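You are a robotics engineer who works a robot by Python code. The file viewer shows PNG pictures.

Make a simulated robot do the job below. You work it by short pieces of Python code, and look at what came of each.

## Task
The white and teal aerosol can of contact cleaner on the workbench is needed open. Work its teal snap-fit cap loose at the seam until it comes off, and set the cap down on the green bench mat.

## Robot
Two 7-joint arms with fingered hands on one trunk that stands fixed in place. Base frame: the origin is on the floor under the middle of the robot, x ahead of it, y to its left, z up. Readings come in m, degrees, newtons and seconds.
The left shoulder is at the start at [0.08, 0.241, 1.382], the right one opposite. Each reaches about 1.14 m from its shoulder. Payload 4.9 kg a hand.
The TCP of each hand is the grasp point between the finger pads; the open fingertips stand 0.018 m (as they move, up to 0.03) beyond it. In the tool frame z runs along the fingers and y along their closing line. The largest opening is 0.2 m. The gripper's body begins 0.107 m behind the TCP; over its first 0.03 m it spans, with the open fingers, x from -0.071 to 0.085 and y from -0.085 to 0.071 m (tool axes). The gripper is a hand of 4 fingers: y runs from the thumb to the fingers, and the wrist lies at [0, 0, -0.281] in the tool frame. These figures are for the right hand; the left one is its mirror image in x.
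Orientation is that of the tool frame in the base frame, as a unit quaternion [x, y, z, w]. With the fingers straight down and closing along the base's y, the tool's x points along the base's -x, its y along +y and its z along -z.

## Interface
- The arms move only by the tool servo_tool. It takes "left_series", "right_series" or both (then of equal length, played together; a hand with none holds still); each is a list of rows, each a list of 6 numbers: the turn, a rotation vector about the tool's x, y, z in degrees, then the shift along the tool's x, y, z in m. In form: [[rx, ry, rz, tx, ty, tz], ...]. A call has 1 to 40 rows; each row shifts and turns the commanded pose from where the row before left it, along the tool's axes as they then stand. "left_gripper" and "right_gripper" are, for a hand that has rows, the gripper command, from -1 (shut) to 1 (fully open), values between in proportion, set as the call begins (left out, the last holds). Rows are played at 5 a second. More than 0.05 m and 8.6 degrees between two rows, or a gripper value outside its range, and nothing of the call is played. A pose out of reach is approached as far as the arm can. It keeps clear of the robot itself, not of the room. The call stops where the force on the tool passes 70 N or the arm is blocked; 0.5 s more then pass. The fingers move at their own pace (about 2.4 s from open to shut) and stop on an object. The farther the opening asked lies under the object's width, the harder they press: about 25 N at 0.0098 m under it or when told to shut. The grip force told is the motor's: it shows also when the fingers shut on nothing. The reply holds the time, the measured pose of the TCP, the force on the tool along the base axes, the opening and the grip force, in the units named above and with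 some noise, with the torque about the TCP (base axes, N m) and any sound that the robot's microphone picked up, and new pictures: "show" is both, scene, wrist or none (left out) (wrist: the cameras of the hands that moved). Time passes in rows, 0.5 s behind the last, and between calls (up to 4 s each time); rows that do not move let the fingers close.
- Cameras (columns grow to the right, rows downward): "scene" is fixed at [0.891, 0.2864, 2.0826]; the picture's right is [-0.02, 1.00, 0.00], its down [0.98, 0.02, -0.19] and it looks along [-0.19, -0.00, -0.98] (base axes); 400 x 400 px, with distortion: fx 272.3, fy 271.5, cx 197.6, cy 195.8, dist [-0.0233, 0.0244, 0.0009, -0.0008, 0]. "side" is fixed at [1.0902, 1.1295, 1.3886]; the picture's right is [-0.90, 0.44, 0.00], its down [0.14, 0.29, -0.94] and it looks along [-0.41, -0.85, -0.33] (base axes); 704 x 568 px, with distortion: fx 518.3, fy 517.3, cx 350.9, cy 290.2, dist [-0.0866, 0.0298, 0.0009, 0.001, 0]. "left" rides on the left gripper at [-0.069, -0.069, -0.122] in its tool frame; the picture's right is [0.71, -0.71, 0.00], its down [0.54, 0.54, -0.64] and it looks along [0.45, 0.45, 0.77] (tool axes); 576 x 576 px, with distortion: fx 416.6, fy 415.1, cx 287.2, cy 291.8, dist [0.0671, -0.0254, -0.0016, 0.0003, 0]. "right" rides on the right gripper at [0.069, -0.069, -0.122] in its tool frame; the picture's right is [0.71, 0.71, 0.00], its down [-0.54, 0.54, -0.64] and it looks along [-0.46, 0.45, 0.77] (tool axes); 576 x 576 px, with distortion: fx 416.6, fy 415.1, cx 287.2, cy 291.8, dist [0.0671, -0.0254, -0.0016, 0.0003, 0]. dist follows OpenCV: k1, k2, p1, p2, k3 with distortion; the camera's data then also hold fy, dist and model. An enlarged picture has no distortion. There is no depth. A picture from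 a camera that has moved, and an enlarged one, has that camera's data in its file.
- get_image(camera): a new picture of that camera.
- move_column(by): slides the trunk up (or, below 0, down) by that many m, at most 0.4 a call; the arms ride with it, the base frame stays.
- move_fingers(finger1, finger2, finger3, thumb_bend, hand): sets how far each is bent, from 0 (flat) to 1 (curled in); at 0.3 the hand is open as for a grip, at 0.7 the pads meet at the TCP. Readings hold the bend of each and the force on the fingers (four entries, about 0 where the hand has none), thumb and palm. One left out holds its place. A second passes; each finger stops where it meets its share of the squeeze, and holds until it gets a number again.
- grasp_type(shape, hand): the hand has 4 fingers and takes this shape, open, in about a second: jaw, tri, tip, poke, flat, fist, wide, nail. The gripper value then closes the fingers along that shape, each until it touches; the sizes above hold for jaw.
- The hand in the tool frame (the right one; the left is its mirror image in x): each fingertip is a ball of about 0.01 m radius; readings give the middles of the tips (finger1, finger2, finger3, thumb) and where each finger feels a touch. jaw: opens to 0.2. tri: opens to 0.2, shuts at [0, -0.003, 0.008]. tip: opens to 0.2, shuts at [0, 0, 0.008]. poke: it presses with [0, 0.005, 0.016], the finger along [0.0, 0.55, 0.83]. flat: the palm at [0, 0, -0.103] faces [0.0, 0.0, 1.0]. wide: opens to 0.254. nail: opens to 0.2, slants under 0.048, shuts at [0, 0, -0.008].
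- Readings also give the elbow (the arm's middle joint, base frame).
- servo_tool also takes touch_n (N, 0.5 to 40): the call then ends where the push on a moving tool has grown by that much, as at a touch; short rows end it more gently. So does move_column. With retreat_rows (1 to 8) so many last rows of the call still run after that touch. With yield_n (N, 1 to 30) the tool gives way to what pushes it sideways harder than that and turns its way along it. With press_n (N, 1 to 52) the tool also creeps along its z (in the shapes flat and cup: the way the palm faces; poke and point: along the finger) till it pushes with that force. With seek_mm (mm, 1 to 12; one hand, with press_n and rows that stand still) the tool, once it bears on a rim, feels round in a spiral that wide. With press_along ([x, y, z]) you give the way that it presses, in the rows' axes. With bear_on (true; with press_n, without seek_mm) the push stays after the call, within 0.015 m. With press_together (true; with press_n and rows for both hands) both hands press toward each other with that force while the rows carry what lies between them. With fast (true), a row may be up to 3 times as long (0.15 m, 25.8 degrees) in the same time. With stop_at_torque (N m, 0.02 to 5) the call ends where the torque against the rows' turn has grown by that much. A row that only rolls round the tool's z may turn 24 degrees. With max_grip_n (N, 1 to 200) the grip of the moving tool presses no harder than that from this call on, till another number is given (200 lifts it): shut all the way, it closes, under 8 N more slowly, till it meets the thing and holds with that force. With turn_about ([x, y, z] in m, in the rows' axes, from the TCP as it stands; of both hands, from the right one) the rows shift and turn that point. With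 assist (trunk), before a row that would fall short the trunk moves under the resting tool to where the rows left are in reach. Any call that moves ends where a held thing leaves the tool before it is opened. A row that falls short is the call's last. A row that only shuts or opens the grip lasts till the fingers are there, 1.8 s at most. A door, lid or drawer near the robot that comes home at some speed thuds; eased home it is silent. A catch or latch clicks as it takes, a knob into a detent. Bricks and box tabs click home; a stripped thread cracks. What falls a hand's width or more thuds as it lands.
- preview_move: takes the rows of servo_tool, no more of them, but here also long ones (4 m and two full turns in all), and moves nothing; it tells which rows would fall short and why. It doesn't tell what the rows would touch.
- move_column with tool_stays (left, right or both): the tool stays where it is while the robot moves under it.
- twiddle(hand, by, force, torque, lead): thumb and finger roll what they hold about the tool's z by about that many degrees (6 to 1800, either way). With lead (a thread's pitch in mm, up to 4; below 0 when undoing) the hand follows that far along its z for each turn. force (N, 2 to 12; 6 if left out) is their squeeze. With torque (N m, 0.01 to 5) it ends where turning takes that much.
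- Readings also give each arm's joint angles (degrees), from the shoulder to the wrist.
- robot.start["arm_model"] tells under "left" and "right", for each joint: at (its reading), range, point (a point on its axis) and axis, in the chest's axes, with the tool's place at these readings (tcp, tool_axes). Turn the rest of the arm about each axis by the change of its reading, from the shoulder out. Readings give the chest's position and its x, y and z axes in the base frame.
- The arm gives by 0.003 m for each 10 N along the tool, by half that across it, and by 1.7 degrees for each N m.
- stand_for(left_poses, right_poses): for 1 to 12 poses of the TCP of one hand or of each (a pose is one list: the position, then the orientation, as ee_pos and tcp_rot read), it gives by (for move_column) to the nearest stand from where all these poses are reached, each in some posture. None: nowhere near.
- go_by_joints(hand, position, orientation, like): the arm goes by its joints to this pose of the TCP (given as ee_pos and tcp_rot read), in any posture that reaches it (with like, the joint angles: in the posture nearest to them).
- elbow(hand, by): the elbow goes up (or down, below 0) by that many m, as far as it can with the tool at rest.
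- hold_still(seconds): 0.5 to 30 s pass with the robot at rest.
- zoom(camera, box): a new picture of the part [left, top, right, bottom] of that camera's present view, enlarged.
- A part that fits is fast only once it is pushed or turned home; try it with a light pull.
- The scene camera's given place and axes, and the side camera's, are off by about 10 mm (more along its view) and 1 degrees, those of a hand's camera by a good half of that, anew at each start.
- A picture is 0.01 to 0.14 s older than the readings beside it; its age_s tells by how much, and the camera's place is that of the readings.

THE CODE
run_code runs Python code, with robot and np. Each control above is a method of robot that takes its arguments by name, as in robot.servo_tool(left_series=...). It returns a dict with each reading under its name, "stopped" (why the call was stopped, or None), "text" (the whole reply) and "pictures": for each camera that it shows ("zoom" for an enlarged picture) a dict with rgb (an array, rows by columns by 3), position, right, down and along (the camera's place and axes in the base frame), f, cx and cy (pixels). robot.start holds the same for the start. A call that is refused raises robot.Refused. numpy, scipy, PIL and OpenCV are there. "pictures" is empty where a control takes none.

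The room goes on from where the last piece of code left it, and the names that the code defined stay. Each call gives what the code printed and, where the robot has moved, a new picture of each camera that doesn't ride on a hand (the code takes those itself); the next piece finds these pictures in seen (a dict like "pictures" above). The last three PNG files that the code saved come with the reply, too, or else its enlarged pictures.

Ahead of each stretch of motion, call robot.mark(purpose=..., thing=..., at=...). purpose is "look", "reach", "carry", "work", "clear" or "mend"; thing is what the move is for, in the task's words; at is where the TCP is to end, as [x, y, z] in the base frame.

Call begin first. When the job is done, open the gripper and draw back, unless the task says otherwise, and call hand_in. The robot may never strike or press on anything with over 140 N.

Request:
begin()

```text
The code runs in /workdir/runs/start0.
time_s: 0.0
left_ee_pos: [0.4194, 0.6193, 1.2495]
left_tcp_rot: [0.001, 1.0, 0.0, -0.001]
left_wrist_force: [0.0, -0.5, -0.3]
left_wrist_torque: [0.0, 0.0, 0.01]
left_gripper_width: 0.1999
left_grasp_force: 0.1
left_shape: jaw
left_bend: [0.3, 0.3, 0.3, 0.3]
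left_finger forces: [0.1, 0.0, 0.0, 0.1, 0.1, 0.1]
left_fingertips: [[-0.1096, 0.0003, 0.0083], [-0.0003, 0.1102, 0.0073], [0.1099, 0.0, 0.008], [-0.0003, -0.1092, 0.008]]
left_joint angles: [-6.7, 96.4, 74.2, 116.2, -102.8, -101.3, -21.7]
left_elbow: [0.5259, 0.2272, 1.4416]
right_ee_pos: [0.6561, -0.2069, 1.2434]
right_tcp_rot: [-0.001, 1.0, 0.0, -0.001]
right_wrist_force: [0.2, 0.9, -0.5]
right_wrist_torque: [-0.01, -0.03, -0.02]
right_gripper_width: 0.1999
right_grasp_force: 0.0
right_shape: jaw
right_bend: [0.3, 0.3, 0.3, 0.3]
right_finger forces: [0.1, 0.0, 0.1, 0.0, 0.0, 0.0]
right_fingertips: [[0.1097, 0.0004, 0.0082], [0.0001, 0.1088, 0.0082], [-0.1092, -0.0003, 0.0083], [0.0005, -0.11, 0.008]]
right_joint angles: [42.4, 83.6, -65.3, 105.2, 89.9, -115.3, -28.6]
right_elbow: [0.4348, -0.5147, 1.3508]
trunk travel left (down, up): [-0.4, 0.44]
chest position: [0.0062, 0.0007, 1.3818]
chest axes: [[1.0, -0.0002, -0.0049], [0.0002, 1.0, 0.0], [0.0049, 0.0, 1.0]]
at 0 s; pictures: scene, side
```

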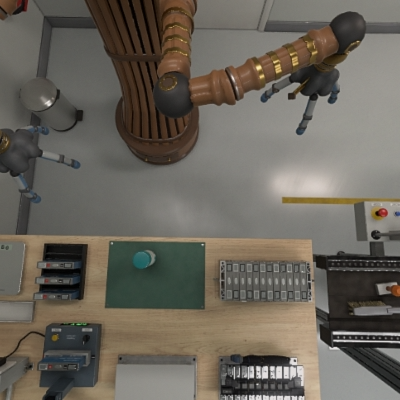

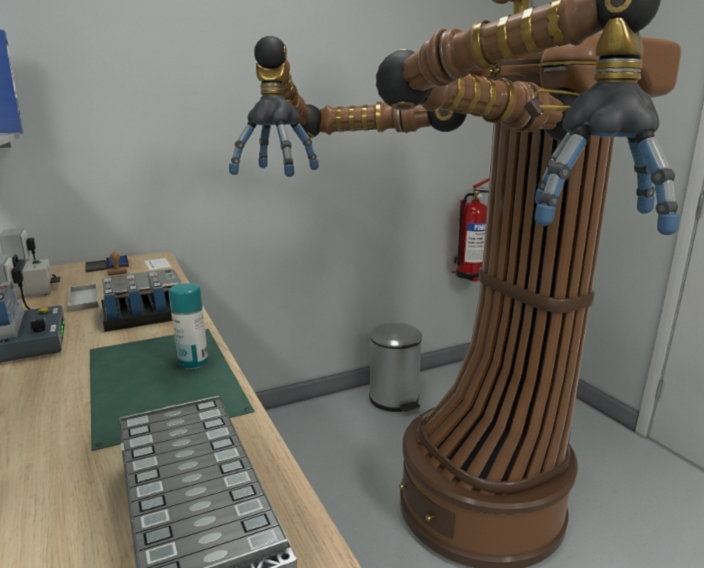

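```python
import json
s=robot.start
print(s.keys())
print(json.dumps(s['arm_model'],indent=0)[:4000])
for k,p in s['pictures'].items():
    print(k,{a:b for a,b in p.items() if a!='rgb'})
z1=robot.zoom(camera='scene',box=[110,225,190,305])
z2=robot.zoom(camera='side',box=[130,270,250,390])
for z in (z1,z2):
    print({a:b for a,b in z['pictures']['zoom'].items() if a!='rgb'}, z['pictures']['zoom']['rgb'].shape)
```

```text
dict_keys(['stopped', 'text', 'time_s', 'left_ee_pos', 'left_tcp_rot', 'left_wrist_force', 'left_wrist_torque', 'left_gripper_width', 'left_grasp_force', 'left_shape', 'left_bend', 'left_finger forces', 'left_fingertips', 'left_joint angles', 'left_elbow', 'right_ee_pos', 'right_tcp_rot', 'right_wrist_force', 'right_wrist_torque', 'right_gripper_width', 'right_grasp_force', 'right_shape', 'right_bend', 'right_finger forces', 'right_fingertips', 'right_joint angles', 'right_elbow', 'trunk travel left (down, up)', 'chest position', 'chest axes', 'pictures', 'arm_model'])
{
"left": {
"at": [
-6.66,
96.43,
74.17,
116.18,
-102.76,
-101.26,
-21.65
],
"range": [
[
-107.0,
107.0
],
[
-66.0,
124.0
],
[
-147.0,
147.0
],
[
2.0,
147.0
],
[
-164.0,
164.0
],
[
-115.0,
115.0
],
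[
-172.0,
172.0
]
],
"point": [
[
0.0727,
0.2409,
0.1108
],
[
0.0732,
0.2409,
0.0005
],
[
0.2056,
0.2255,
0.0162
],
[
0.5177,
0.2291,
0.064
],
[
0.5077,
0.3628,
0.0987
],
[
0.4057,
0.6186,
0.1526
],
[
0.4063,
0.6186,
0.0826
]
],
"axis": [
[
-0.0049,
0.0,
1.0
],
[
-0.1159,
-0.9933,
-0.0006
],
[
-0.9864,
0.1152,
-0.1169
],
[
-0.1434,
-0.2585,
0.9553
],
[
0.3637,
-0.9115,
-0.1921
],
[
0.9294,
0.3691,
0.0082
],
[
-0.0088,
0.0,
1.0
]
],
"slides": [
false,
false,
false,
false,
false,
false,
false
],
"tcp": [
0.4081,
0.6186,
-0.1281
],
"tool_axes": [
[
-1.0,
-0.0001,
-0.0088
],
[
-0.0001,
1.0,
0.0
],
[
0.0088,
0.0,
-1.0
]
]
},
"right": {
"at": [
42.42,
83.65,
-65.34,
105.24,
89.92,
-115.33,
-28.61
],
"range": [
[
-107.0,
107.0
],
[
-66.0,
124.0
],
[
-147.0,
147.0
],
[
2.0,
147.0
],
[
-164.0,
164.0
],
[
-115.0,
115.0
],
[
-172.0,
172.0
]
],
"point": [
[
0.0727,
-0.241,
0.1108
],
[
0.0732,
-0.241,
0.0005
],
[
0.1717,
-0.3309,
-0.0139
],
[
0.4283,
-0.5143,
-0.0301
],
[
0.5214,
-0.4293,
0.0272
],
[
0.6419,
-0.2066,
0.1483
],
[
0.6425,
-0.2066,
0.0783
]
],
"axis": [
[
0.0049,
0.0,
-1.0
],
[
-0.6745,
-0.7382,
-0.0033
],
[
0.7342,
-0.6704,
-0.107
],
[
-0.2117,
-0.3759,
0.9022
],
[
0.4294,
0.7934,
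0.4313
],
[
0.8777,
-0.4792,
0.0077
],
[
0.0087,
-0.0003,
-1.0
]
],
"slides": [
false,
false,
false,
false,
false,
false,
false
],
"tcp": [
0.6443,
-0.2067,
-0.1324
],
"tool_axes": [
[
-1.0,
0.0004,
-0.0087
],
[
0.0004,
1.0,
-0.0002
],
[
0.0087,
-0.0003,
-1.0
]
]
}
}
scene {'position': array([0.891 , 0.2864, 2.0826]), 'right': array([-0.0156,  0.9999,  0.    ]), 'down': array([ 0.9819,  0.0153, -0.1889]), 'along': array([-0.1888, -0.0029, -0.982 ]), 'f': 272.3, 'cx': 197.6, 'cy': 195.8, 'fy': 271.5, 'dist': array([-0.0233,  0.0244,  0.0009, -0.0008,  0.    ]), 'model': 'radial', 'age_s': 0.105}
right {'position': array([ 0.5888, -0.2742,  1.3654]), 'right': array([-0.7074,  0.7068,  0.0013]), 'down': array([0.5432, 0.5424, 0.6408]), 'along': array([ 0.4523,  0.4539, -0.7677]), 'f': 416.6, 'cx': 287.2, 'cy': 291.8, 'fy': 415.1, 'dist': array([ 0.0671, -0.0254, -0.0016,  0.0003,  0.    ]), 'model': 'radial', 'age_s': 0.045}
left {'position': array([0.49  , 0.551 , 1.3716]), 'right': array([-7.068e-01, -7.074e-01,  7.000e-04]), 'down': array([-0.541 ,  0.5412,  0.6438]), 'along': array([-0.4558,  0.4548, -0.7652]), 'f': 416.6, 'cx': 287.2, 'cy': 291.8, 'fy': 415.1, 'dist': array([ 0.0671, -0.0254, -0.0016,  0.0003,  0.    ]), 'model': 'radial', 'age_s': 0.046}
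side {'position': array([1.0902, 1.1295, 1.3886]), 'right': array([-0.899 ,  0.4379,  0.    ]), 'down': array([ 0.1434,  0.2945, -0.9448]), 'along': array([-0.4137, -0.8494, -0.3275]), 'f': 518.3, 'cx': 350.9, 'cy': 290.2, 'fy': 517.3, 'dist': array([-0.0866,  0.0298,  0.0009,  0.001 ,  0.    ]), 'model': 'radial', 'age_s': 0.076}
{'position': array([0.891 , 0.2864, 2.0826]), 'right': array([-0.0156,  0.9999,  0.    ]), 'down': array([ 0.9819,  0.0153, -0.1889]), 'along': array([-0.1888, -0.0029, -0.982 ]), 'f': 1352.0, 'cx': 436.7, 'cy': -145.6, 'age_s': 0.105} (400, 400, 3)
{'position': array([1.0902, 1.1295, 1.3886]), 'right': array([-0.899 ,  0.4379,  0.    ]), 'down': array([ 0.1434,  0.2945, -0.9448]), 'along': array([-0.4137, -0.8494, -0.3275]), 'f': 2411.5, 'cx': 1111.7, 'cy': 96.0, 'age_s': 0.076} (570, 704, 3)
at 0 s; pictures: 002_zoom.png, 003_zoom.png
```

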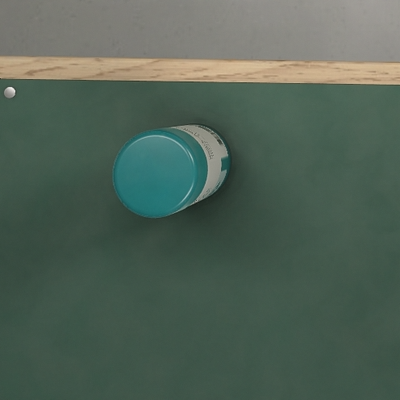

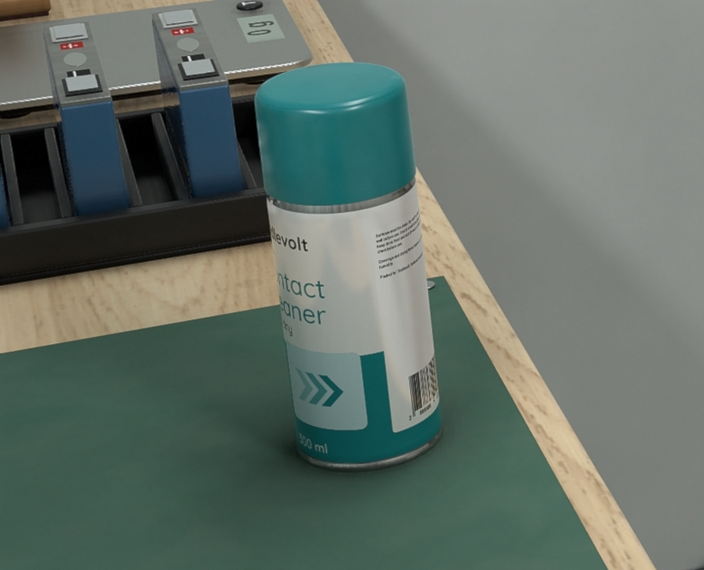

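```python
import cv2
from PIL import Image
from scipy.spatial.transform import Rotation as R
def ray(p,u,v):
    fx=p['f']; fy=p.get('fy',fx)
    if 'dist' in p:
        K=np.array([[fx,0,p['cx']],[0,fy,p['cy']],[0,0,1]])
        x,y=cv2.undistortPoints(np.array([[[u,v]]],float),K,np.array(p['dist']))[0,0]
    else:
        x,y=(u-p['cx'])/fx,(v-p['cy'])/fy
    d=x*np.array(p['right'])+y*np.array(p['down'])+np.array(p['along'])
    return np.array(p['position']),d/np.linalg.norm(d)
def proj(p,X):
    X=np.atleast_2d(X)-np.array(p['position'])
    c=np.stack([X@np.array(p['right']),X@np.array(p['down']),X@np.array(p['along'])],1)
    fx=p['f']; fy=p.get('fy',fx)
    K=np.array([[fx,0,p['cx']],[0,fy,p['cy']],[0,0,1]])
    uv,_=cv2.projectPoints(c,np.zeros(3),np.zeros(3),K,np.array(p.get('dist',np.zeros(5)),float))
    return uv[:,0]
def tri(rays):
    A=np.zeros((3,3));b=np.zeros(3)
    for o,d in rays:
        M=np.eye(3)-np.outer(d,d);A+=M;b+=M@o
    X=np.linalg.solve(A,b)
    return X,[np.linalg.norm(np.cross(X-o,d)) for o,d in rays]
def onz(r,z):
    o,d=r;return o+d*(z-o[2])/d[2]
A=z1['pictures']['zoom'];B=z2['pictures']['zoom']
print('cap top',tri([ray(A,153,176),ray(B,330,87)]))
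sc=s['pictures']['scene'];sd=s['pictures']['side']
for a,b in [((109,241),(210,329)),((205,243),(254,412)),((204,309),(92,449)),((105,307),(90,349))]:
    print('mat',tri([ray(sc,*a),ray(sd,*b)]))
print('rivet',tri([ray(A,10,92.5),ray(B,428,284)]))
z3=robot.zoom(camera='scene',box=[90,220,220,330])
z4=robot.zoom(camera='side',box=[60,270,290,470])
Image.fromarray(s['pictures']['right']['rgb']).save('r0.png')
Image.fromarray(z3['pictures']['zoom']['rgb']).resize((800,800),Image.BICUBIC).save('a.png')
Image.fromarray(z4['pictures']['zoom']['rgb']).save('b.png')
```

```text
cap top (array([0.94948288, 0.07302928, 1.04249494]), [np.float64(0.00993034287760677), np.float64(0.009930342877606586)])
mat (array([ 0.87620898, -0.10663951,  0.86701974]), [np.float64(0.009435806950257223), np.float64(0.00943580695025721)])
mat (array([0.8800497 , 0.31615005, 0.86683105]), [np.float64(0.011469967695352681), np.float64(0.011469967695352678)])
mat (array([1.15628389, 0.31716507, 0.86825427]), [np.float64(0.011912475821550661), np.float64(0.011912475821550387)])
mat (array([ 1.15595259, -0.10152951,  0.86874204]), [np.float64(0.01289050761742898), np.float64(0.012890507617429376)])
rivet (array([ 0.88903394, -0.09230568,  0.87169714]), [np.float64(0.011280826588437307), np.float64(0.011280826588437263)])
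at 0 s; pictures: r0.png, a.png, b.png
```

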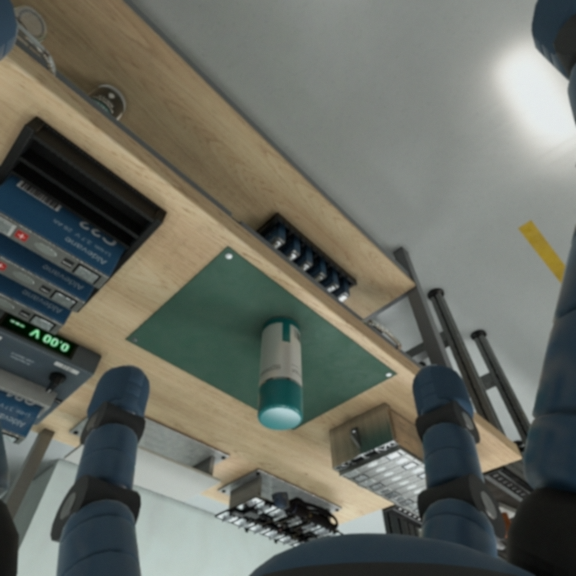

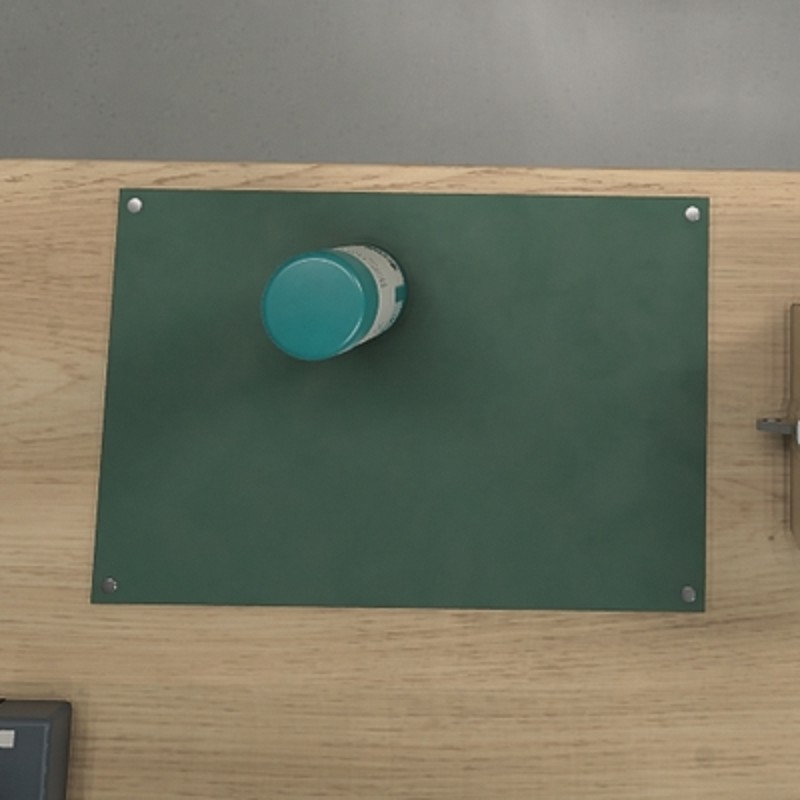

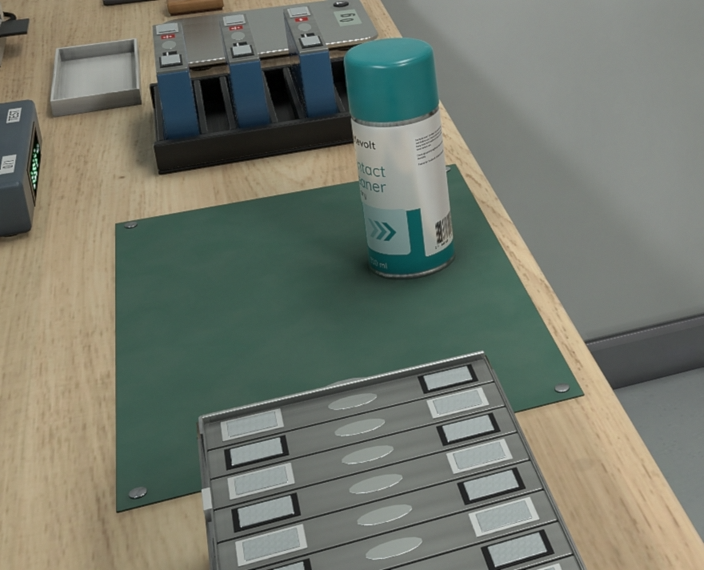

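```python
z5=robot.zoom(camera='right',box=[110,220,410,520])
z6=robot.zoom(camera='side',box=[215,95,335,195])
z7=robot.zoom(camera='side',box=[520,120,704,268])
for z in (z5,z6,z7):
    print({a:b for a,b in z['pictures']['zoom'].items() if a!='rgb'}, z['pictures']['zoom']['rgb'].shape)
Image.fromarray(z5['pictures']['zoom']['rgb']).resize((1152,1152),Image.BICUBIC).save('a.png')
Image.fromarray(z6['pictures']['zoom']['rgb']).save('b.png')
Image.fromarray(z7['pictures']['zoom']['rgb']).save('c.png')
```

```text
{'position': array([ 0.5888, -0.2742,  1.3654]), 'right': array([-0.7074,  0.7068,  0.0013]), 'down': array([0.5432, 0.5424, 0.6408]), 'along': array([ 0.4523,  0.4539, -0.7677]), 'f': 806.7, 'cx': 339.3, 'cy': 139.1, 'age_s': 0.045} (576, 576, 3)
{'position': array([1.0902, 1.1295, 1.3886]), 'right': array([-0.899 ,  0.4379,  0.    ]), 'down': array([ 0.1434,  0.2945, -0.9448]), 'along': array([-0.4137, -0.8494, -0.3275]), 'f': 2845.0, 'cx': 776.2, 'cy': 1094.8, 'age_s': 0.076} (570, 704, 3)
{'position': array([1.0902, 1.1295, 1.3886]), 'right': array([-0.899 ,  0.4379,  0.    ]), 'down': array([ 0.1434,  0.2945, -0.9448]), 'along': array([-0.4137, -0.8494, -0.3275]), 'f': 1847.0, 'cx': -607.6, 'cy': 642.3, 'age_s': 0.076} (570, 704, 3)
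at 0 s; pictures: a.png, b.png, c.png
```

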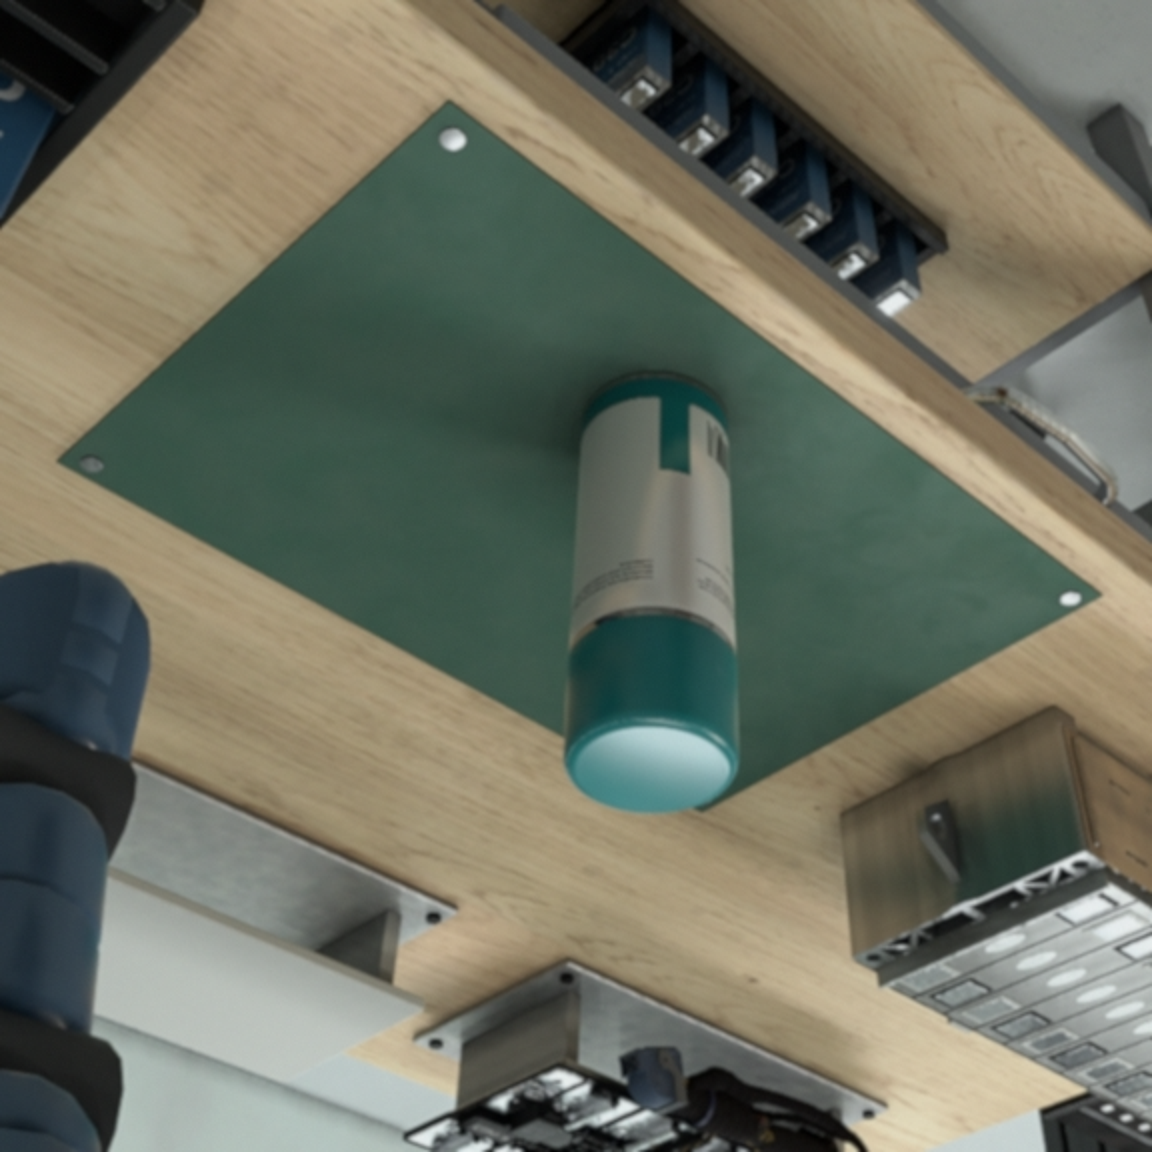

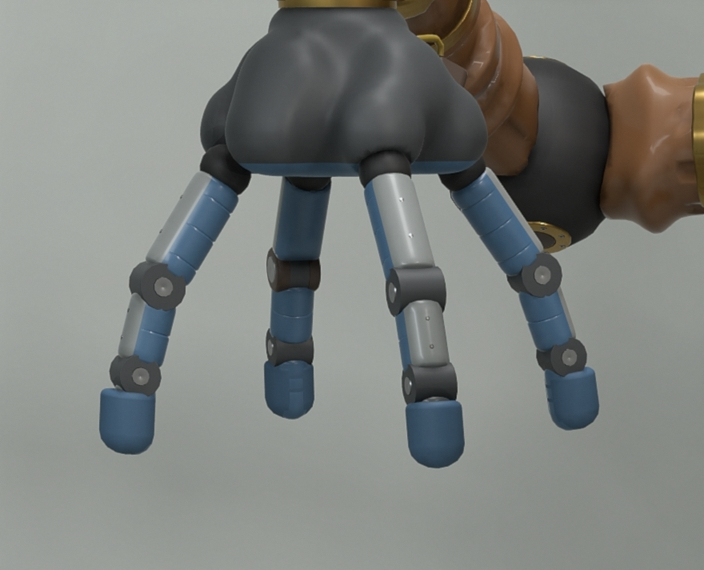

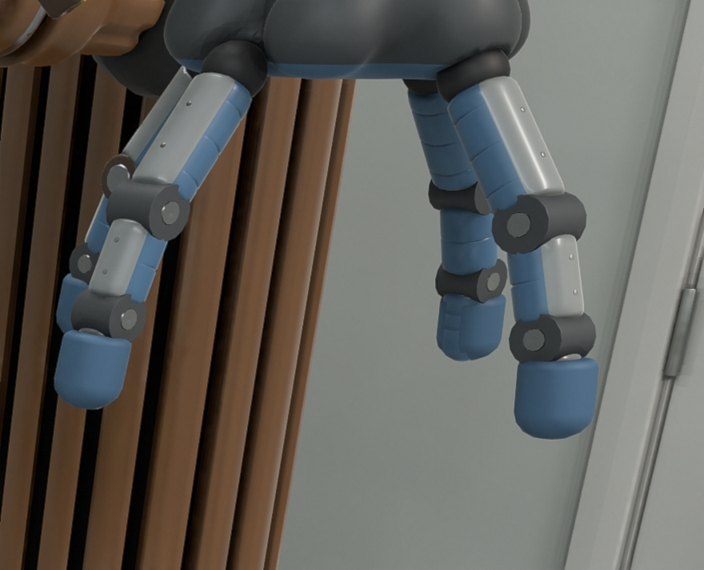

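```python
z8=robot.zoom(camera='scene',box=[0,115,100,215])
z9=robot.zoom(camera='scene',box=[250,45,350,145])
Image.fromarray(z8['pictures']['zoom']['rgb']).resize((800,800),Image.BICUBIC).save('a.png')
Image.fromarray(z9['pictures']['zoom']['rgb']).resize((800,800),Image.BICUBIC).save('b.png')
Image.fromarray(s['pictures']['left']['rgb']).save('c.png')
def tips(r,h):
    Rm=R.from_quat(r[h+'_tcp_rot']);return np.array(r[h+'_ee_pos'])+Rm.apply(r[h+'_fingertips'])
for h in('left','right'):
    T=tips(s,h);print(h,T)
    for n,z,k in(('z6',z6,1),('z7',z7,1),('z8',z8,2),('z9',z9,2)):
        print(n,np.round(proj(z['pictures']['zoom'],T)*k))
```

```text
left [[0.52898356 0.61938082 1.24098082]
 [0.4199058  0.72949919 1.24219919]
 [0.30948444 0.61951982 1.24171982]
 [0.4194656  0.51009963 1.24149963]]
z6 [[1897.  731.]
 [2605.  771.]
 [2469.  658.]
 [1884.  628.]]
z7 [[120. 406.]
 [580. 432.]
 [491. 359.]
 [112. 340.]]
z8 [[2394.  184.]
 [2642.  -56.]
 [2367. -294.]
 [2121.  -64.]]
z9 [[400. 743.]
 [647. 504.]
 [373. 267.]
 [129. 496.]]
right [[ 0.54638324 -0.20671942  1.23541942]
 [ 0.655766   -0.09810043  1.23520043]
 [ 0.76528356 -0.20698162  1.23488162]
 [ 0.655804   -0.3169008   1.2354008 ]]
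z6 [[582. 436.]
 [448. 471.]
 [144. 459.]
 [302. 425.]]
z7 [[ -734.   214.]
 [ -821.   238.]
 [-1018.   230.]
 [ -915.   207.]]
z8 [[402. 200.]
 [637. 458.]
 [337. 721.]
 [ 99. 450.]]
z9 [[-1580.   758.]
 [-1346.  1015.]
 [-1645.  1276.]
 [-1881.  1007.]]
at 0 s; pictures: a.png, b.png, c.png
```

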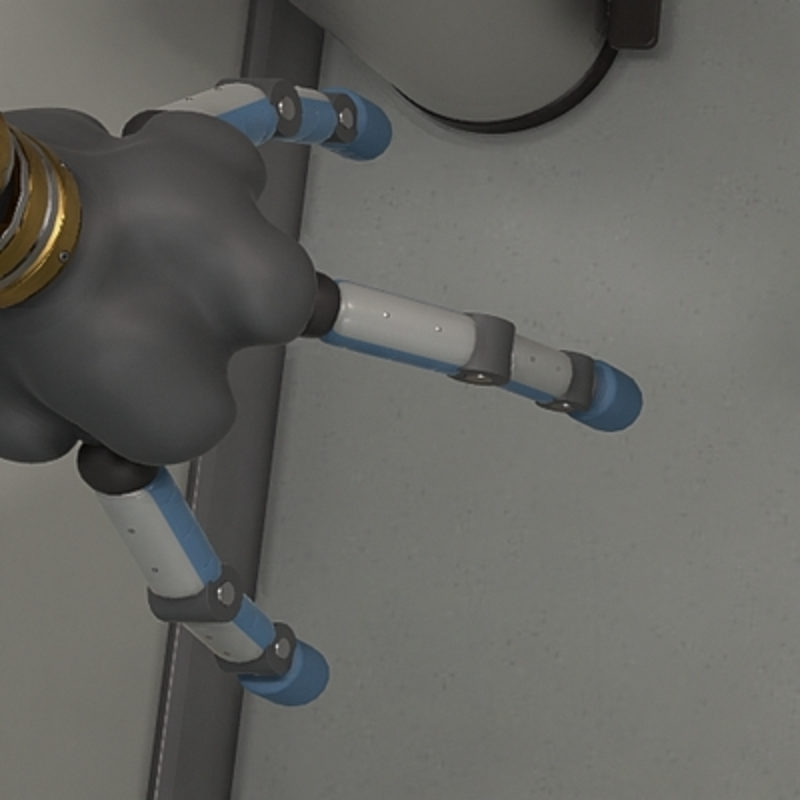

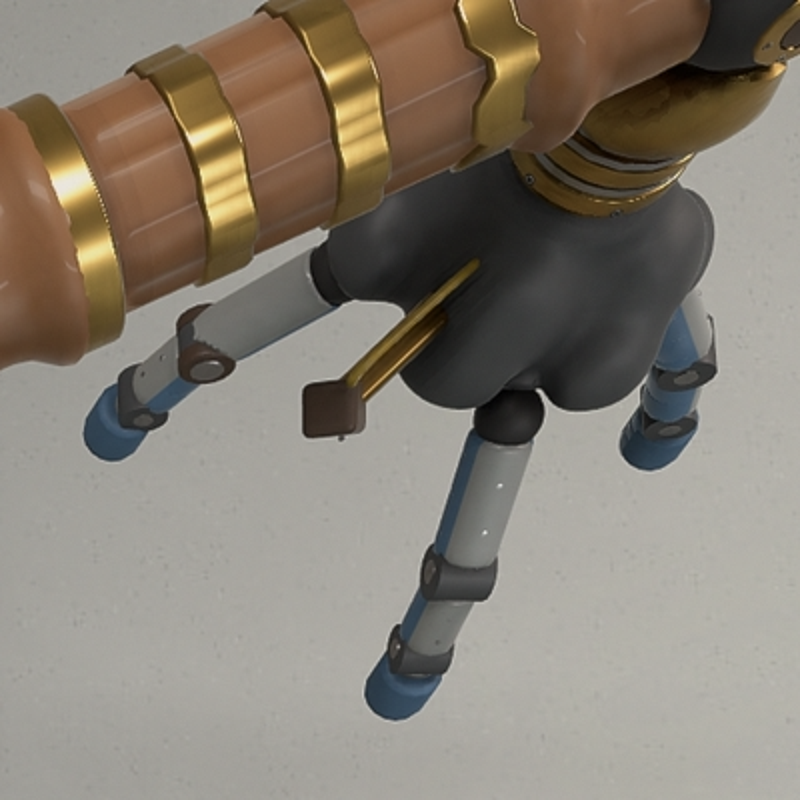

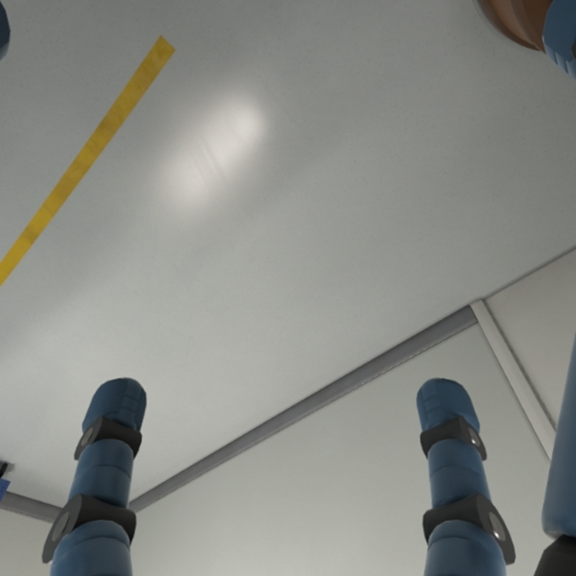

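```python
from scipy.optimize import least_squares
Z={n:globals()[n]['pictures']['zoom'] for n in ['z1','z2','z3','z4','z5','z6','z7','z8','z9']}
camof={'z1':'scene','z2':'side','z3':'scene','z4':'side','z5':'right','z6':'side','z7':'side','z8':'scene','z9':'scene'}
def corr(p,c):
    # c: rotation vec (camera axes), shift (camera axes)
    M=np.stack([p['right'],p['down'],p['along']],1)
    U,_,Vt=np.linalg.svd(M);M=U@Vt
    M2=M@R.from_rotvec(c[:3]).as_matrix()
    q=dict(p);q['right'],q['down'],q['along']=M2.T;q['position']=np.array(p['position'])+M@c[3:]
    return q
TL=tips(s,'left');TR=tips(s,'right')
known=[('z6',TR[0],(573,409),2),('z6',TR[1],(436,444),2),('z6',TR[2],(127,431),2),('z6',TR[3],(290,399),2),
('z7',TL[0],(90,383),3),('z7',TL[1],(555,410),3),('z7',TL[2],(470,338),3),
('z8',TR[0],(365/2,133/2),2),('z8',TR[1],(615/2,401/2),2),('z8',TR[2],(300/2,676/2),2),
('z9',TL[0],(396/2,691/2),2),('z9',TL[1],(650/2,443/2),2),('z9',TL[3],(113/2,434/2),2)]
# unknown points: rivets (near right, near left, far left, far right), corners
obs={'rv_nr':[('z3',135/2,205.5/2),('z5',453/2,139/2),('z4',449,167.5)],
'rv_nl':[('z3',692.5/2,214/2),('z5',1070.5/2,599/2),('z4',562,388)],
'rv_fl':[('z3',688/2,594.5/2),('z4',137.5,492.5)],
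'rv_fr':[('z3',110.5/2,585/2),('z5',91/2,465/2),('z4',129,225)],
'c_nr':[('z3',120.5/2,188.5/2),('z5',449/2,100/2),('z4',455,164)],
'c_nl':[('z3',709.5/2,198/2),('z5',1101/2,595/2),('z4',584,395)],
'c_fl':[('z3',705/2,611.5/2),('z5',702/2,811/2),('z4',118,512)],
'c_fr':[('z3',90.5/2,603/2),('z5',57/2,460/2),('z4',115,223.5)],
'captop':[('z1',153,176),('z2',330,86),('z5',652/2,767/2)]}
names=list(obs)
X0=np.array([tri([ray(Z[z],u,v) for z,u,v in obs[n]])[0] for n in names])
cams=['scene','side','right']
def res(x):
    C={c:x[6*i:6*i+6] for i,c in enumerate(cams)};P=x[18:].reshape(-1,3)
    Q={z:corr(Z[z],C[camof[z]]) for z in Z}
    r=[]
    for z,X,uv,sg in known: r+=list((proj(Q[z],X)[0]-uv)/sg)
    for n,X in zip(names,P):
        for z,u,v in obs[n]: r+=list((proj(Q[z],X)[0]-(u,v))/(0.7 if n!='captop' else 1.5))
    for c in cams:
        k=0.55 if c=='right' else 1
        r+=list(C[c][:3]/np.radians(0.7*k))+list(C[c][3:]/(np.array([.007,.007,.012])*k))
    zc=P[4:8,2];r+=list((zc-zc.mean())/0.0003)
    return np.array(r)
sol=least_squares(res,np.r_[np.zeros(18),X0.ravel()],x_scale=0.01)
print(sol.cost,np.round(sol.fun,1))
CC={c:sol.x[6*i:6*i+6] for i,c in enumerate(cams)}
for c in cams: print(c,np.degrees(CC[c][:3]).round(2),CC[c][3:].round(4))
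cov=np.linalg.inv(sol.jac.T@sol.jac);sdv=np.sqrt(np.diag(cov))[18:].reshape(-1,3)
for n,X,e in zip(names,sol.x[18:].reshape(-1,3),sdv): print(n,X.round(4),e.round(4))
```

```text
36.50900534074623 [-1.6 -0.3 -1.1 -0.1  2.5  0.5  0.7 -0.5  2.3  0.5 -1.  -0.1  0.1 -0.
  0.1  2.3 -2.3  1.   0.3 -1.4 -0.  -0.8 -0.7  0.5  2.3  0.6 -0.1 -1.8
  1.3 -0.7 -2.6 -0.4  0.5  0.3 -0.6 -0.1  0.4 -0.2  0.  -0.1 -0.1 -0.
 -0.8  1.5  0.4  0.1  0.8  0.2  0.3  0.5 -0.6  0.1  0.9  0.3 -0.2  0.3
  0.2  0.   0.1  0.1 -0.3 -0.6  0.3  0.5 -0.3 -0.2  0.3 -0.1 -0.7  0.3
  0.5  0.5  0.9 -1.3 -0.6 -0.2 -0.6 -0.3 -1.1  0.1 -0.1  0.8  1.2  0.9
 -0.6 -0.2  0.   1.3  0.5 -0.4 -1.7  0.1  0.2  0.7 -0.3 -0.7  0.1  0.
 -0.3  0.1]
scene [-0.77  0.1  -0.06] [0.0057 0.0082 0.0112]
side [-0.44 -0.11  0.02] [ 0.0088  0.0032 -0.0051]
right [-0.64  0.03  0.09] [ 0.0026 -0.0013 -0.0049]
rv_nr [ 0.8983 -0.0803  0.8638] [0.001  0.0014 0.0012]
rv_nl [0.8998 0.317  0.8625] [0.0013 0.0011 0.0012]
rv_fl [1.1559 0.3167 0.8624] [0.0014 0.0014 0.0016]
rv_fr [ 1.1575 -0.0797  0.8623] [0.0011 0.0015 0.0014]
c_nr [ 0.8888 -0.0921  0.8603] [0.001  0.0014 0.0012]
c_nl [0.8883 0.3283 0.8603] [0.0013 0.0011 0.0012]
c_fl [1.1667 0.3283 0.8602] [0.0015 0.0012 0.0013]
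c_fr [ 1.1684 -0.0922  0.8603] [0.0011 0.0016 0.0013]
captop [0.9577 0.0846 1.0356] [0.001  0.0013 0.0012]
at 0 s; pictures: none, as the robot has not moved
```

```python
Q={z:corr(Z[z],CC[camof[z]]) for z in Z}
def overlay(p,circles,k=2,crop=None):
    im=cv2.resize(p['rgb'],None,fx=k,fy=k,interpolation=cv2.INTER_CUBIC).copy()
    t=np.linspace(0,2*np.pi,60)
    for (x,y,z,r) in circles:
        uv=proj(p,np.stack([x+r*np.cos(t),y+r*np.sin(t),z+0*t],1))
        for u,v in uv: cv2.circle(im,(int(round((u+.5)*k-.5)),int(round((v+.5)*k-.5))),1,(255,0,0),-1)
    if crop: im=im[crop[1]:crop[3],crop[0]:crop[2]]
    return Image.fromarray(im)
cx,cy=0.9577,0.0846
cir=[(cx,cy,z,0.033) for z in (0.8605,0.985,1.032)]
overlay(Q['z2'],cir,2,(400,60,1000,1000)).save('a.png')
overlay(Q['z5'],cir,3,(750,480,1250,1300)).save('b.png')
overlay(Q['z1'],cir,4,(350,400,1050,950)).save('c.png')
```

```text
at 0 s; pictures: a.png, b.png, c.png
```

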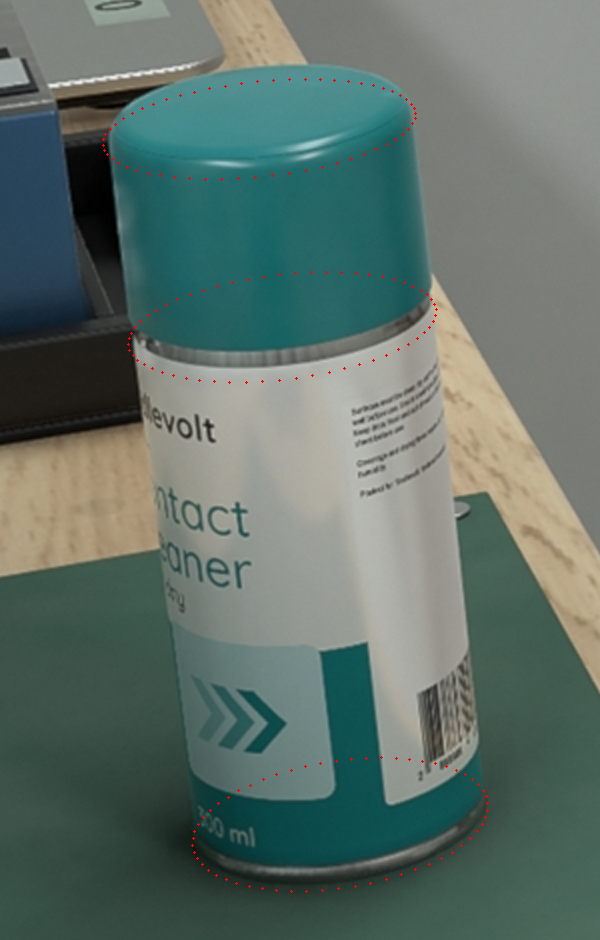

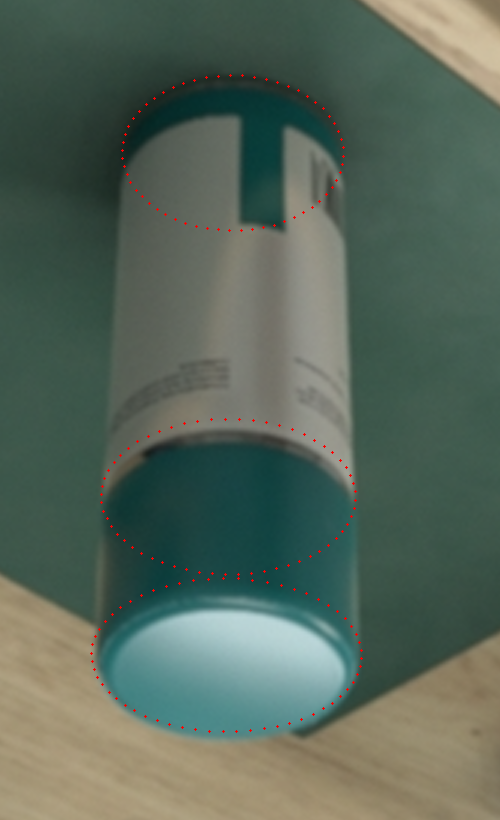

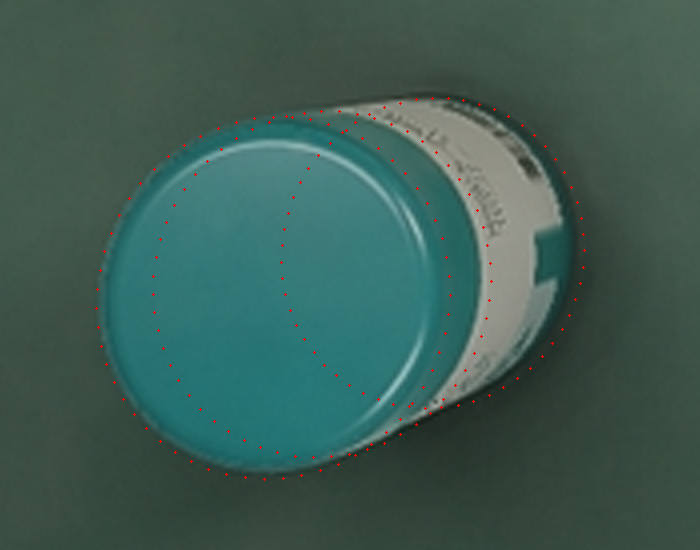

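```python
CAN=np.array([0.9577,0.0842]);ZM=0.860;ZS=0.992;ZT=1.037
def pose(r,h): return np.array(r[h+'_ee_pos'],float),R.from_quat(r[h+'_tcp_rot'])
def side_rot(psi,roll,pitch=0):
    psi,pitch=np.radians(psi),np.radians(pitch)
    z=np.array([np.cos(psi)*np.cos(pitch),np.sin(psi)*np.cos(pitch),-np.sin(pitch)])
    y=np.array([-np.sin(psi),np.cos(psi),0]);x=np.cross(y,z)   # x down
    return R.from_matrix(np.stack([x,y,z],1))*R.from_euler('z',roll,degrees=True)
DOWN=R.from_quat([0,1,0,0])
def top_rot(az,tilt,yaw):
    a=np.radians(az)
    return R.from_rotvec(np.radians(tilt)*np.array([np.sin(a),-np.cos(a),0]))*R.from_euler('z',yaw,degrees=True)*DOWN
def rows_from(p0,R0,poses):
    rows=[]
    for p,Rr in poses:
        rows.append([float(v) for v in np.r_[np.degrees((R0.inv()*Rr).as_rotvec()),R0.inv().apply(p-p0)]]);p0,R0=p,Rr
    return rows
def ease(t): return t*t*(3-2*t)
def path(p0,R0,p1,R1,n,ctrl=None,rot_end=1.0,rot_start=0.0):
    out=[];rv=(R0.inv()*R1).as_rotvec()
    P=[p0]+[np.array(c) for c in (ctrl or [])]+[p1]
    for i in range(1,n+1):
        t=i/n;u=ease(t);q=list(P)
        while len(q)>1: q=[a*(1-u)+b*u for a,b in zip(q[:-1],q[1:])]
        out.append((q[0],R0*R.from_rotvec(rv*ease(np.clip((t-rot_start)/(rot_end-rot_start),0,1)))))
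    return out
def mx(rows):
    a=np.array(rows);return np.linalg.norm(a[:,:3],axis=1).max().round(2),np.linalg.norm(a[:,3:],axis=1).max().round(4)
pR,RR=pose(s,'right');pL,RL=pose(s,'left')
for psi in (25,35):
  for roll in (-135,-45,135):
    Rg=side_rot(psi,roll)
    pg=np.r_[CAN,0.933]-Rg.apply([0,0,0.011])
    pre=pg-Rg.apply([0,0,0.09])
    rows=rows_from(pR,RR,path(pR,RR,pre,Rg,32)+path(pre,Rg,pg,Rg,4))
    r=robot.preview_move(right_series=rows)
    print(psi,roll,'cam',Rg.apply([.069,-.069,0]).round(3),np.degrees((RR.inv()*Rg).magnitude()).round(),mx(rows),r['text'])
for tilt in (6,9,12,15):
    Rg=top_rot(-10,tilt,-10)
    pg=np.r_[CAN,1.016]-Rg.apply([0,0,0.018])
    pre=pg+[-0.015,0,0.09]
    rows=rows_from(pL,RL,path(pL,RL,pre,Rg,30)+path(pre,Rg,pg,Rg,4))
    r=robot.preview_move(left_series=rows)
    print(tilt,Rg.apply([0,0,1]).round(3),mx(rows),r['text'])
print(r.keys())
```

```text
25 -135 cam [-0.    -0.     0.098] 166.0 (np.float64(7.76), np.float64(0.0309)) every row is in reach
right fingertips at the last pose, as now bent (base frame): [[0.988, 0.012, 1.011], [0.988, 0.012, 0.857], [0.923, 0.152, 0.857], [0.923, 0.153, 1.012]]
25 -45 cam [ 0.041 -0.088 -0.   ] 109.0 (np.float64(5.11), np.float64(0.0309)) every row is in reach
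right fingertips at the last pose, as now bent (base frame): [[0.988, 0.012, 0.857], [0.923, 0.152, 0.857], [0.923, 0.152, 1.011], [0.988, 0.012, 1.012]]
25 135 cam [-0.041  0.088 -0.   ] 132.0 (np.float64(6.19), np.float64(0.0309)) every row is in reach
right fingertips at the last pose, as now bent (base frame): [[0.923, 0.152, 1.011], [0.988, 0.013, 1.011], [0.988, 0.013, 0.857], [0.923, 0.153, 0.856]]
35 -135 cam [ 0.    -0.     0.098] 173.0 (np.float64(8.09), np.float64(0.0309)) every row is in reach
right fingertips at the last pose, as now bent (base frame): [[0.999, 0.019, 1.011], [1.0, 0.019, 0.857], [0.912, 0.145, 0.857], [0.911, 0.146, 1.012]]
35 -45 cam [ 0.056 -0.08   0.   ] 114.0 (np.float64(5.36), np.float64(0.0309)) every row is in reach
right fingertips at the last pose, as now bent (base frame): [[1.0, 0.019, 0.857], [0.911, 0.145, 0.857], [0.911, 0.145, 1.011], [1.0, 0.018, 1.012]]
35 135 cam [-0.056  0.08  -0.   ] 126.0 (np.float64(5.9), np.float64(0.0309)) every row is in reach
right fingertips at the last pose, as now bent (base frame): [[0.911, 0.145, 1.011], [0.999, 0.019, 1.011], [1.0, 0.019, 0.857], [0.911, 0.146, 0.856]]
6 [ 0.103 -0.018 -0.995] (np.float64(0.58), np.float64(0.0378)) every row is in reach
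left fingertips at the last pose, as now bent (base frame): [[1.065, 0.066, 1.039], [0.977, 0.193, 1.028], [0.85, 0.104, 1.016], [0.939, -0.023, 1.028]]
9 [ 0.154 -0.027 -0.988] (np.float64(0.67), np.float64(0.0378)) every row is in reach
left fingertips at the last pose, as now bent (base frame): [[1.065, 0.066, 1.045], [0.977, 0.193, 1.028], [0.851, 0.103, 1.01], [0.939, -0.024, 1.028]]
12 [ 0.205 -0.036 -0.978] (np.float64(0.78), np.float64(0.0377)) every row is in reach
left fingertips at the last pose, as now bent (base frame): [[1.063, 0.067, 1.051], [0.976, 0.193, 1.028], [0.851, 0.103, 1.005], [0.938, -0.023, 1.028]]
15 [ 0.255 -0.045 -0.966] (np.float64(0.9), np.float64(0.0377)) every row is in reach
left fingertips at the last pose, as now bent (base frame): [[1.061, 0.067, 1.056], [0.975, 0.193, 1.027], [0.852, 0.103, 0.999], [0.937, -0.023, 1.027]]
dict_keys(['stopped', 'text', 'every row is in reach', 'left fingertips at the last pose, as now bent (base frame)', 'pictures'])
at 0 s; pictures: scene, side
```

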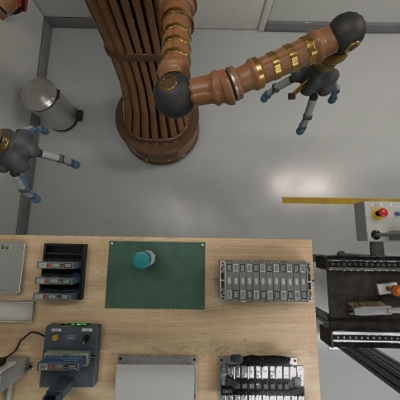

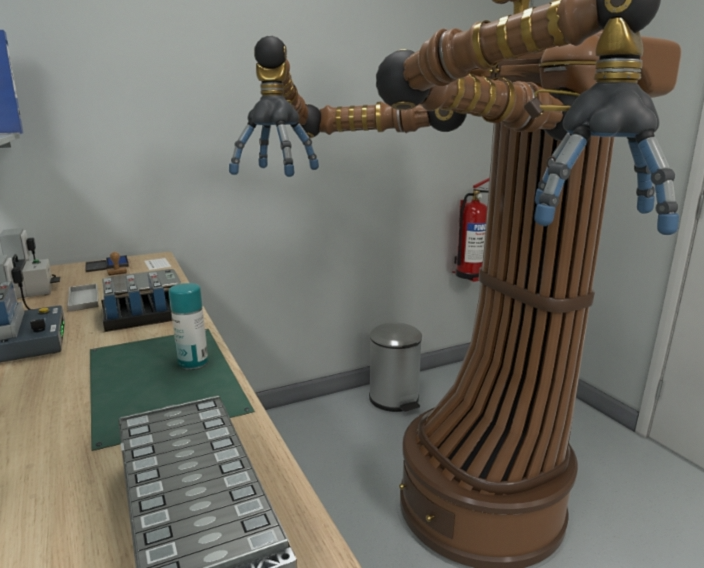

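```python
PSI=20
RgR=side_rot(PSI,-45)
pgR=np.r_[CAN,0.934]-RgR.apply([0,0,0.011])
preR=pgR-RgR.apply([0,0,0.085])+[0,0,0.008]
RgL=top_rot(-10,10,5)
pgL=np.r_[CAN,1.018]-RgL.apply([0,0,0.018])
preL=pgL+[-0.004,0,0.075]
N=26
PR=path(pR,RR,preR,RgR,N,ctrl=[preR-RgR.apply([0,0,0.09])+[0,0,0.04]],rot_end=0.85)
PL=path(pL,RL,preL,RgL,N,ctrl=[preL+[-0.10,0.10,0.11]])
rowsR=rows_from(pR,RR,PR);rowsL=rows_from(pL,RL,PL)
print(mx(rowsR),mx(rowsL))
for i,((p,Rr),(q,Rq)) in enumerate(zip(PR,PL)):
    r=0.0725 if i>7 else 0.11
    T=p+Rr.apply([[r,0,.018],[0,r,.018],[-r,0,.018],[0,-r,.018]])
    print(i,p.round(3),'R lowest tip',T[np.argmin(T[:,2])].round(3),'L',q.round(3))
print(robot.preview_move(left_series=rowsL,right_series=rowsR)['text'])
```

```text
(np.float64(7.23), np.float64(0.03)) (np.float64(0.65), np.float64(0.0505))
0 [ 0.657 -0.205  1.241] R lowest tip [ 0.547 -0.206  1.222] L [0.423 0.616 1.249]
1 [ 0.66  -0.199  1.235] R lowest tip [ 0.551 -0.202  1.213] L [0.434 0.605 1.249]
2 [ 0.665 -0.19   1.224] R lowest tip [ 0.557 -0.196  1.198] L [0.451 0.588 1.247]
3 [ 0.672 -0.179  1.211] R lowest tip [ 0.566 -0.188  1.178] L [0.473 0.565 1.246]
4 [ 0.68  -0.165  1.195] R lowest tip [ 0.577 -0.179  1.155] L [0.5   0.538 1.243]
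5 [ 0.69  -0.149  1.177] R lowest tip [ 0.591 -0.168  1.129] L [0.53  0.508 1.24 ]
6 [ 0.7   -0.132  1.157] R lowest tip [ 0.607 -0.157  1.101] L [0.563 0.475 1.237]
7 [ 0.711 -0.114  1.137] R lowest tip [ 0.626 -0.145  1.072] L [0.597 0.44  1.232]
8 [ 0.723 -0.096  1.116] R lowest tip [ 0.676 -0.121  1.063] L [0.633 0.405 1.227]
9 [ 0.735 -0.078  1.095] R lowest tip [ 0.695 -0.107  1.039] L [0.668 0.369 1.222]
10 [ 0.748 -0.061  1.075] R lowest tip [ 0.716 -0.093  1.015] L [0.703 0.334 1.215]
11 [ 0.76  -0.044  1.055] R lowest tip [ 0.737 -0.079  0.994] L [0.736 0.3   1.208]
12 [ 0.772 -0.029  1.037] R lowest tip [ 0.758 -0.066  0.974] L [0.768 0.268 1.2  ]
13 [ 0.784 -0.014  1.021] R lowest tip [ 0.779 -0.054  0.958] L [0.797 0.239 1.192]
14 [ 0.796 -0.002  1.006] R lowest tip [ 0.799 -0.043  0.943] L [0.824 0.212 1.183]
15 [0.807 0.01  0.993] R lowest tip [ 0.818 -0.032  0.932] L [0.849 0.187 1.174]
16 [0.817 0.019 0.981] R lowest tip [ 0.835 -0.023  0.922] L [0.87  0.166 1.165]
17 [0.827 0.027 0.971] R lowest tip [ 0.85  -0.015  0.915] L [0.889 0.147 1.156]
18 [0.836 0.034 0.963] R lowest tip [ 0.864 -0.008  0.909] L [0.904 0.131 1.147]
19 [0.844 0.039 0.957] R lowest tip [ 0.875 -0.003  0.904] L [0.918 0.118 1.139]
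20 [0.851 0.044 0.952] R lowest tip [0.884 0.001 0.9  ] L [0.928 0.107 1.131]
21 [0.857 0.047 0.948] R lowest tip [0.891 0.005 0.897] L [0.937 0.099 1.124]
22 [0.861 0.049 0.945] R lowest tip [0.896 0.007 0.894] L [0.943 0.093 1.119]
23 [0.865 0.05  0.943] R lowest tip [0.864 0.105 0.892] L [0.947 0.088 1.114]
24 [0.867 0.051 0.942] R lowest tip [0.901 0.009 0.891] L [0.95  0.086 1.112]
25 [0.867 0.051 0.942] R lowest tip [0.902 0.009 0.891] L [0.951 0.085 1.111]
every row is in reach
left fingertips at the last pose, as now bent (base frame): [[1.061, 0.095, 1.123], [0.944, 0.194, 1.1], [0.845, 0.075, 1.086], [0.962, -0.025, 1.11]]
right fingertips at the last pose, as now bent (base frame): [[0.902, -0.019, 0.866], [0.849, 0.126, 0.866], [0.849, 0.126, 1.02], [0.901, -0.019, 1.021]]
at 0 s; pictures: scene, side
```

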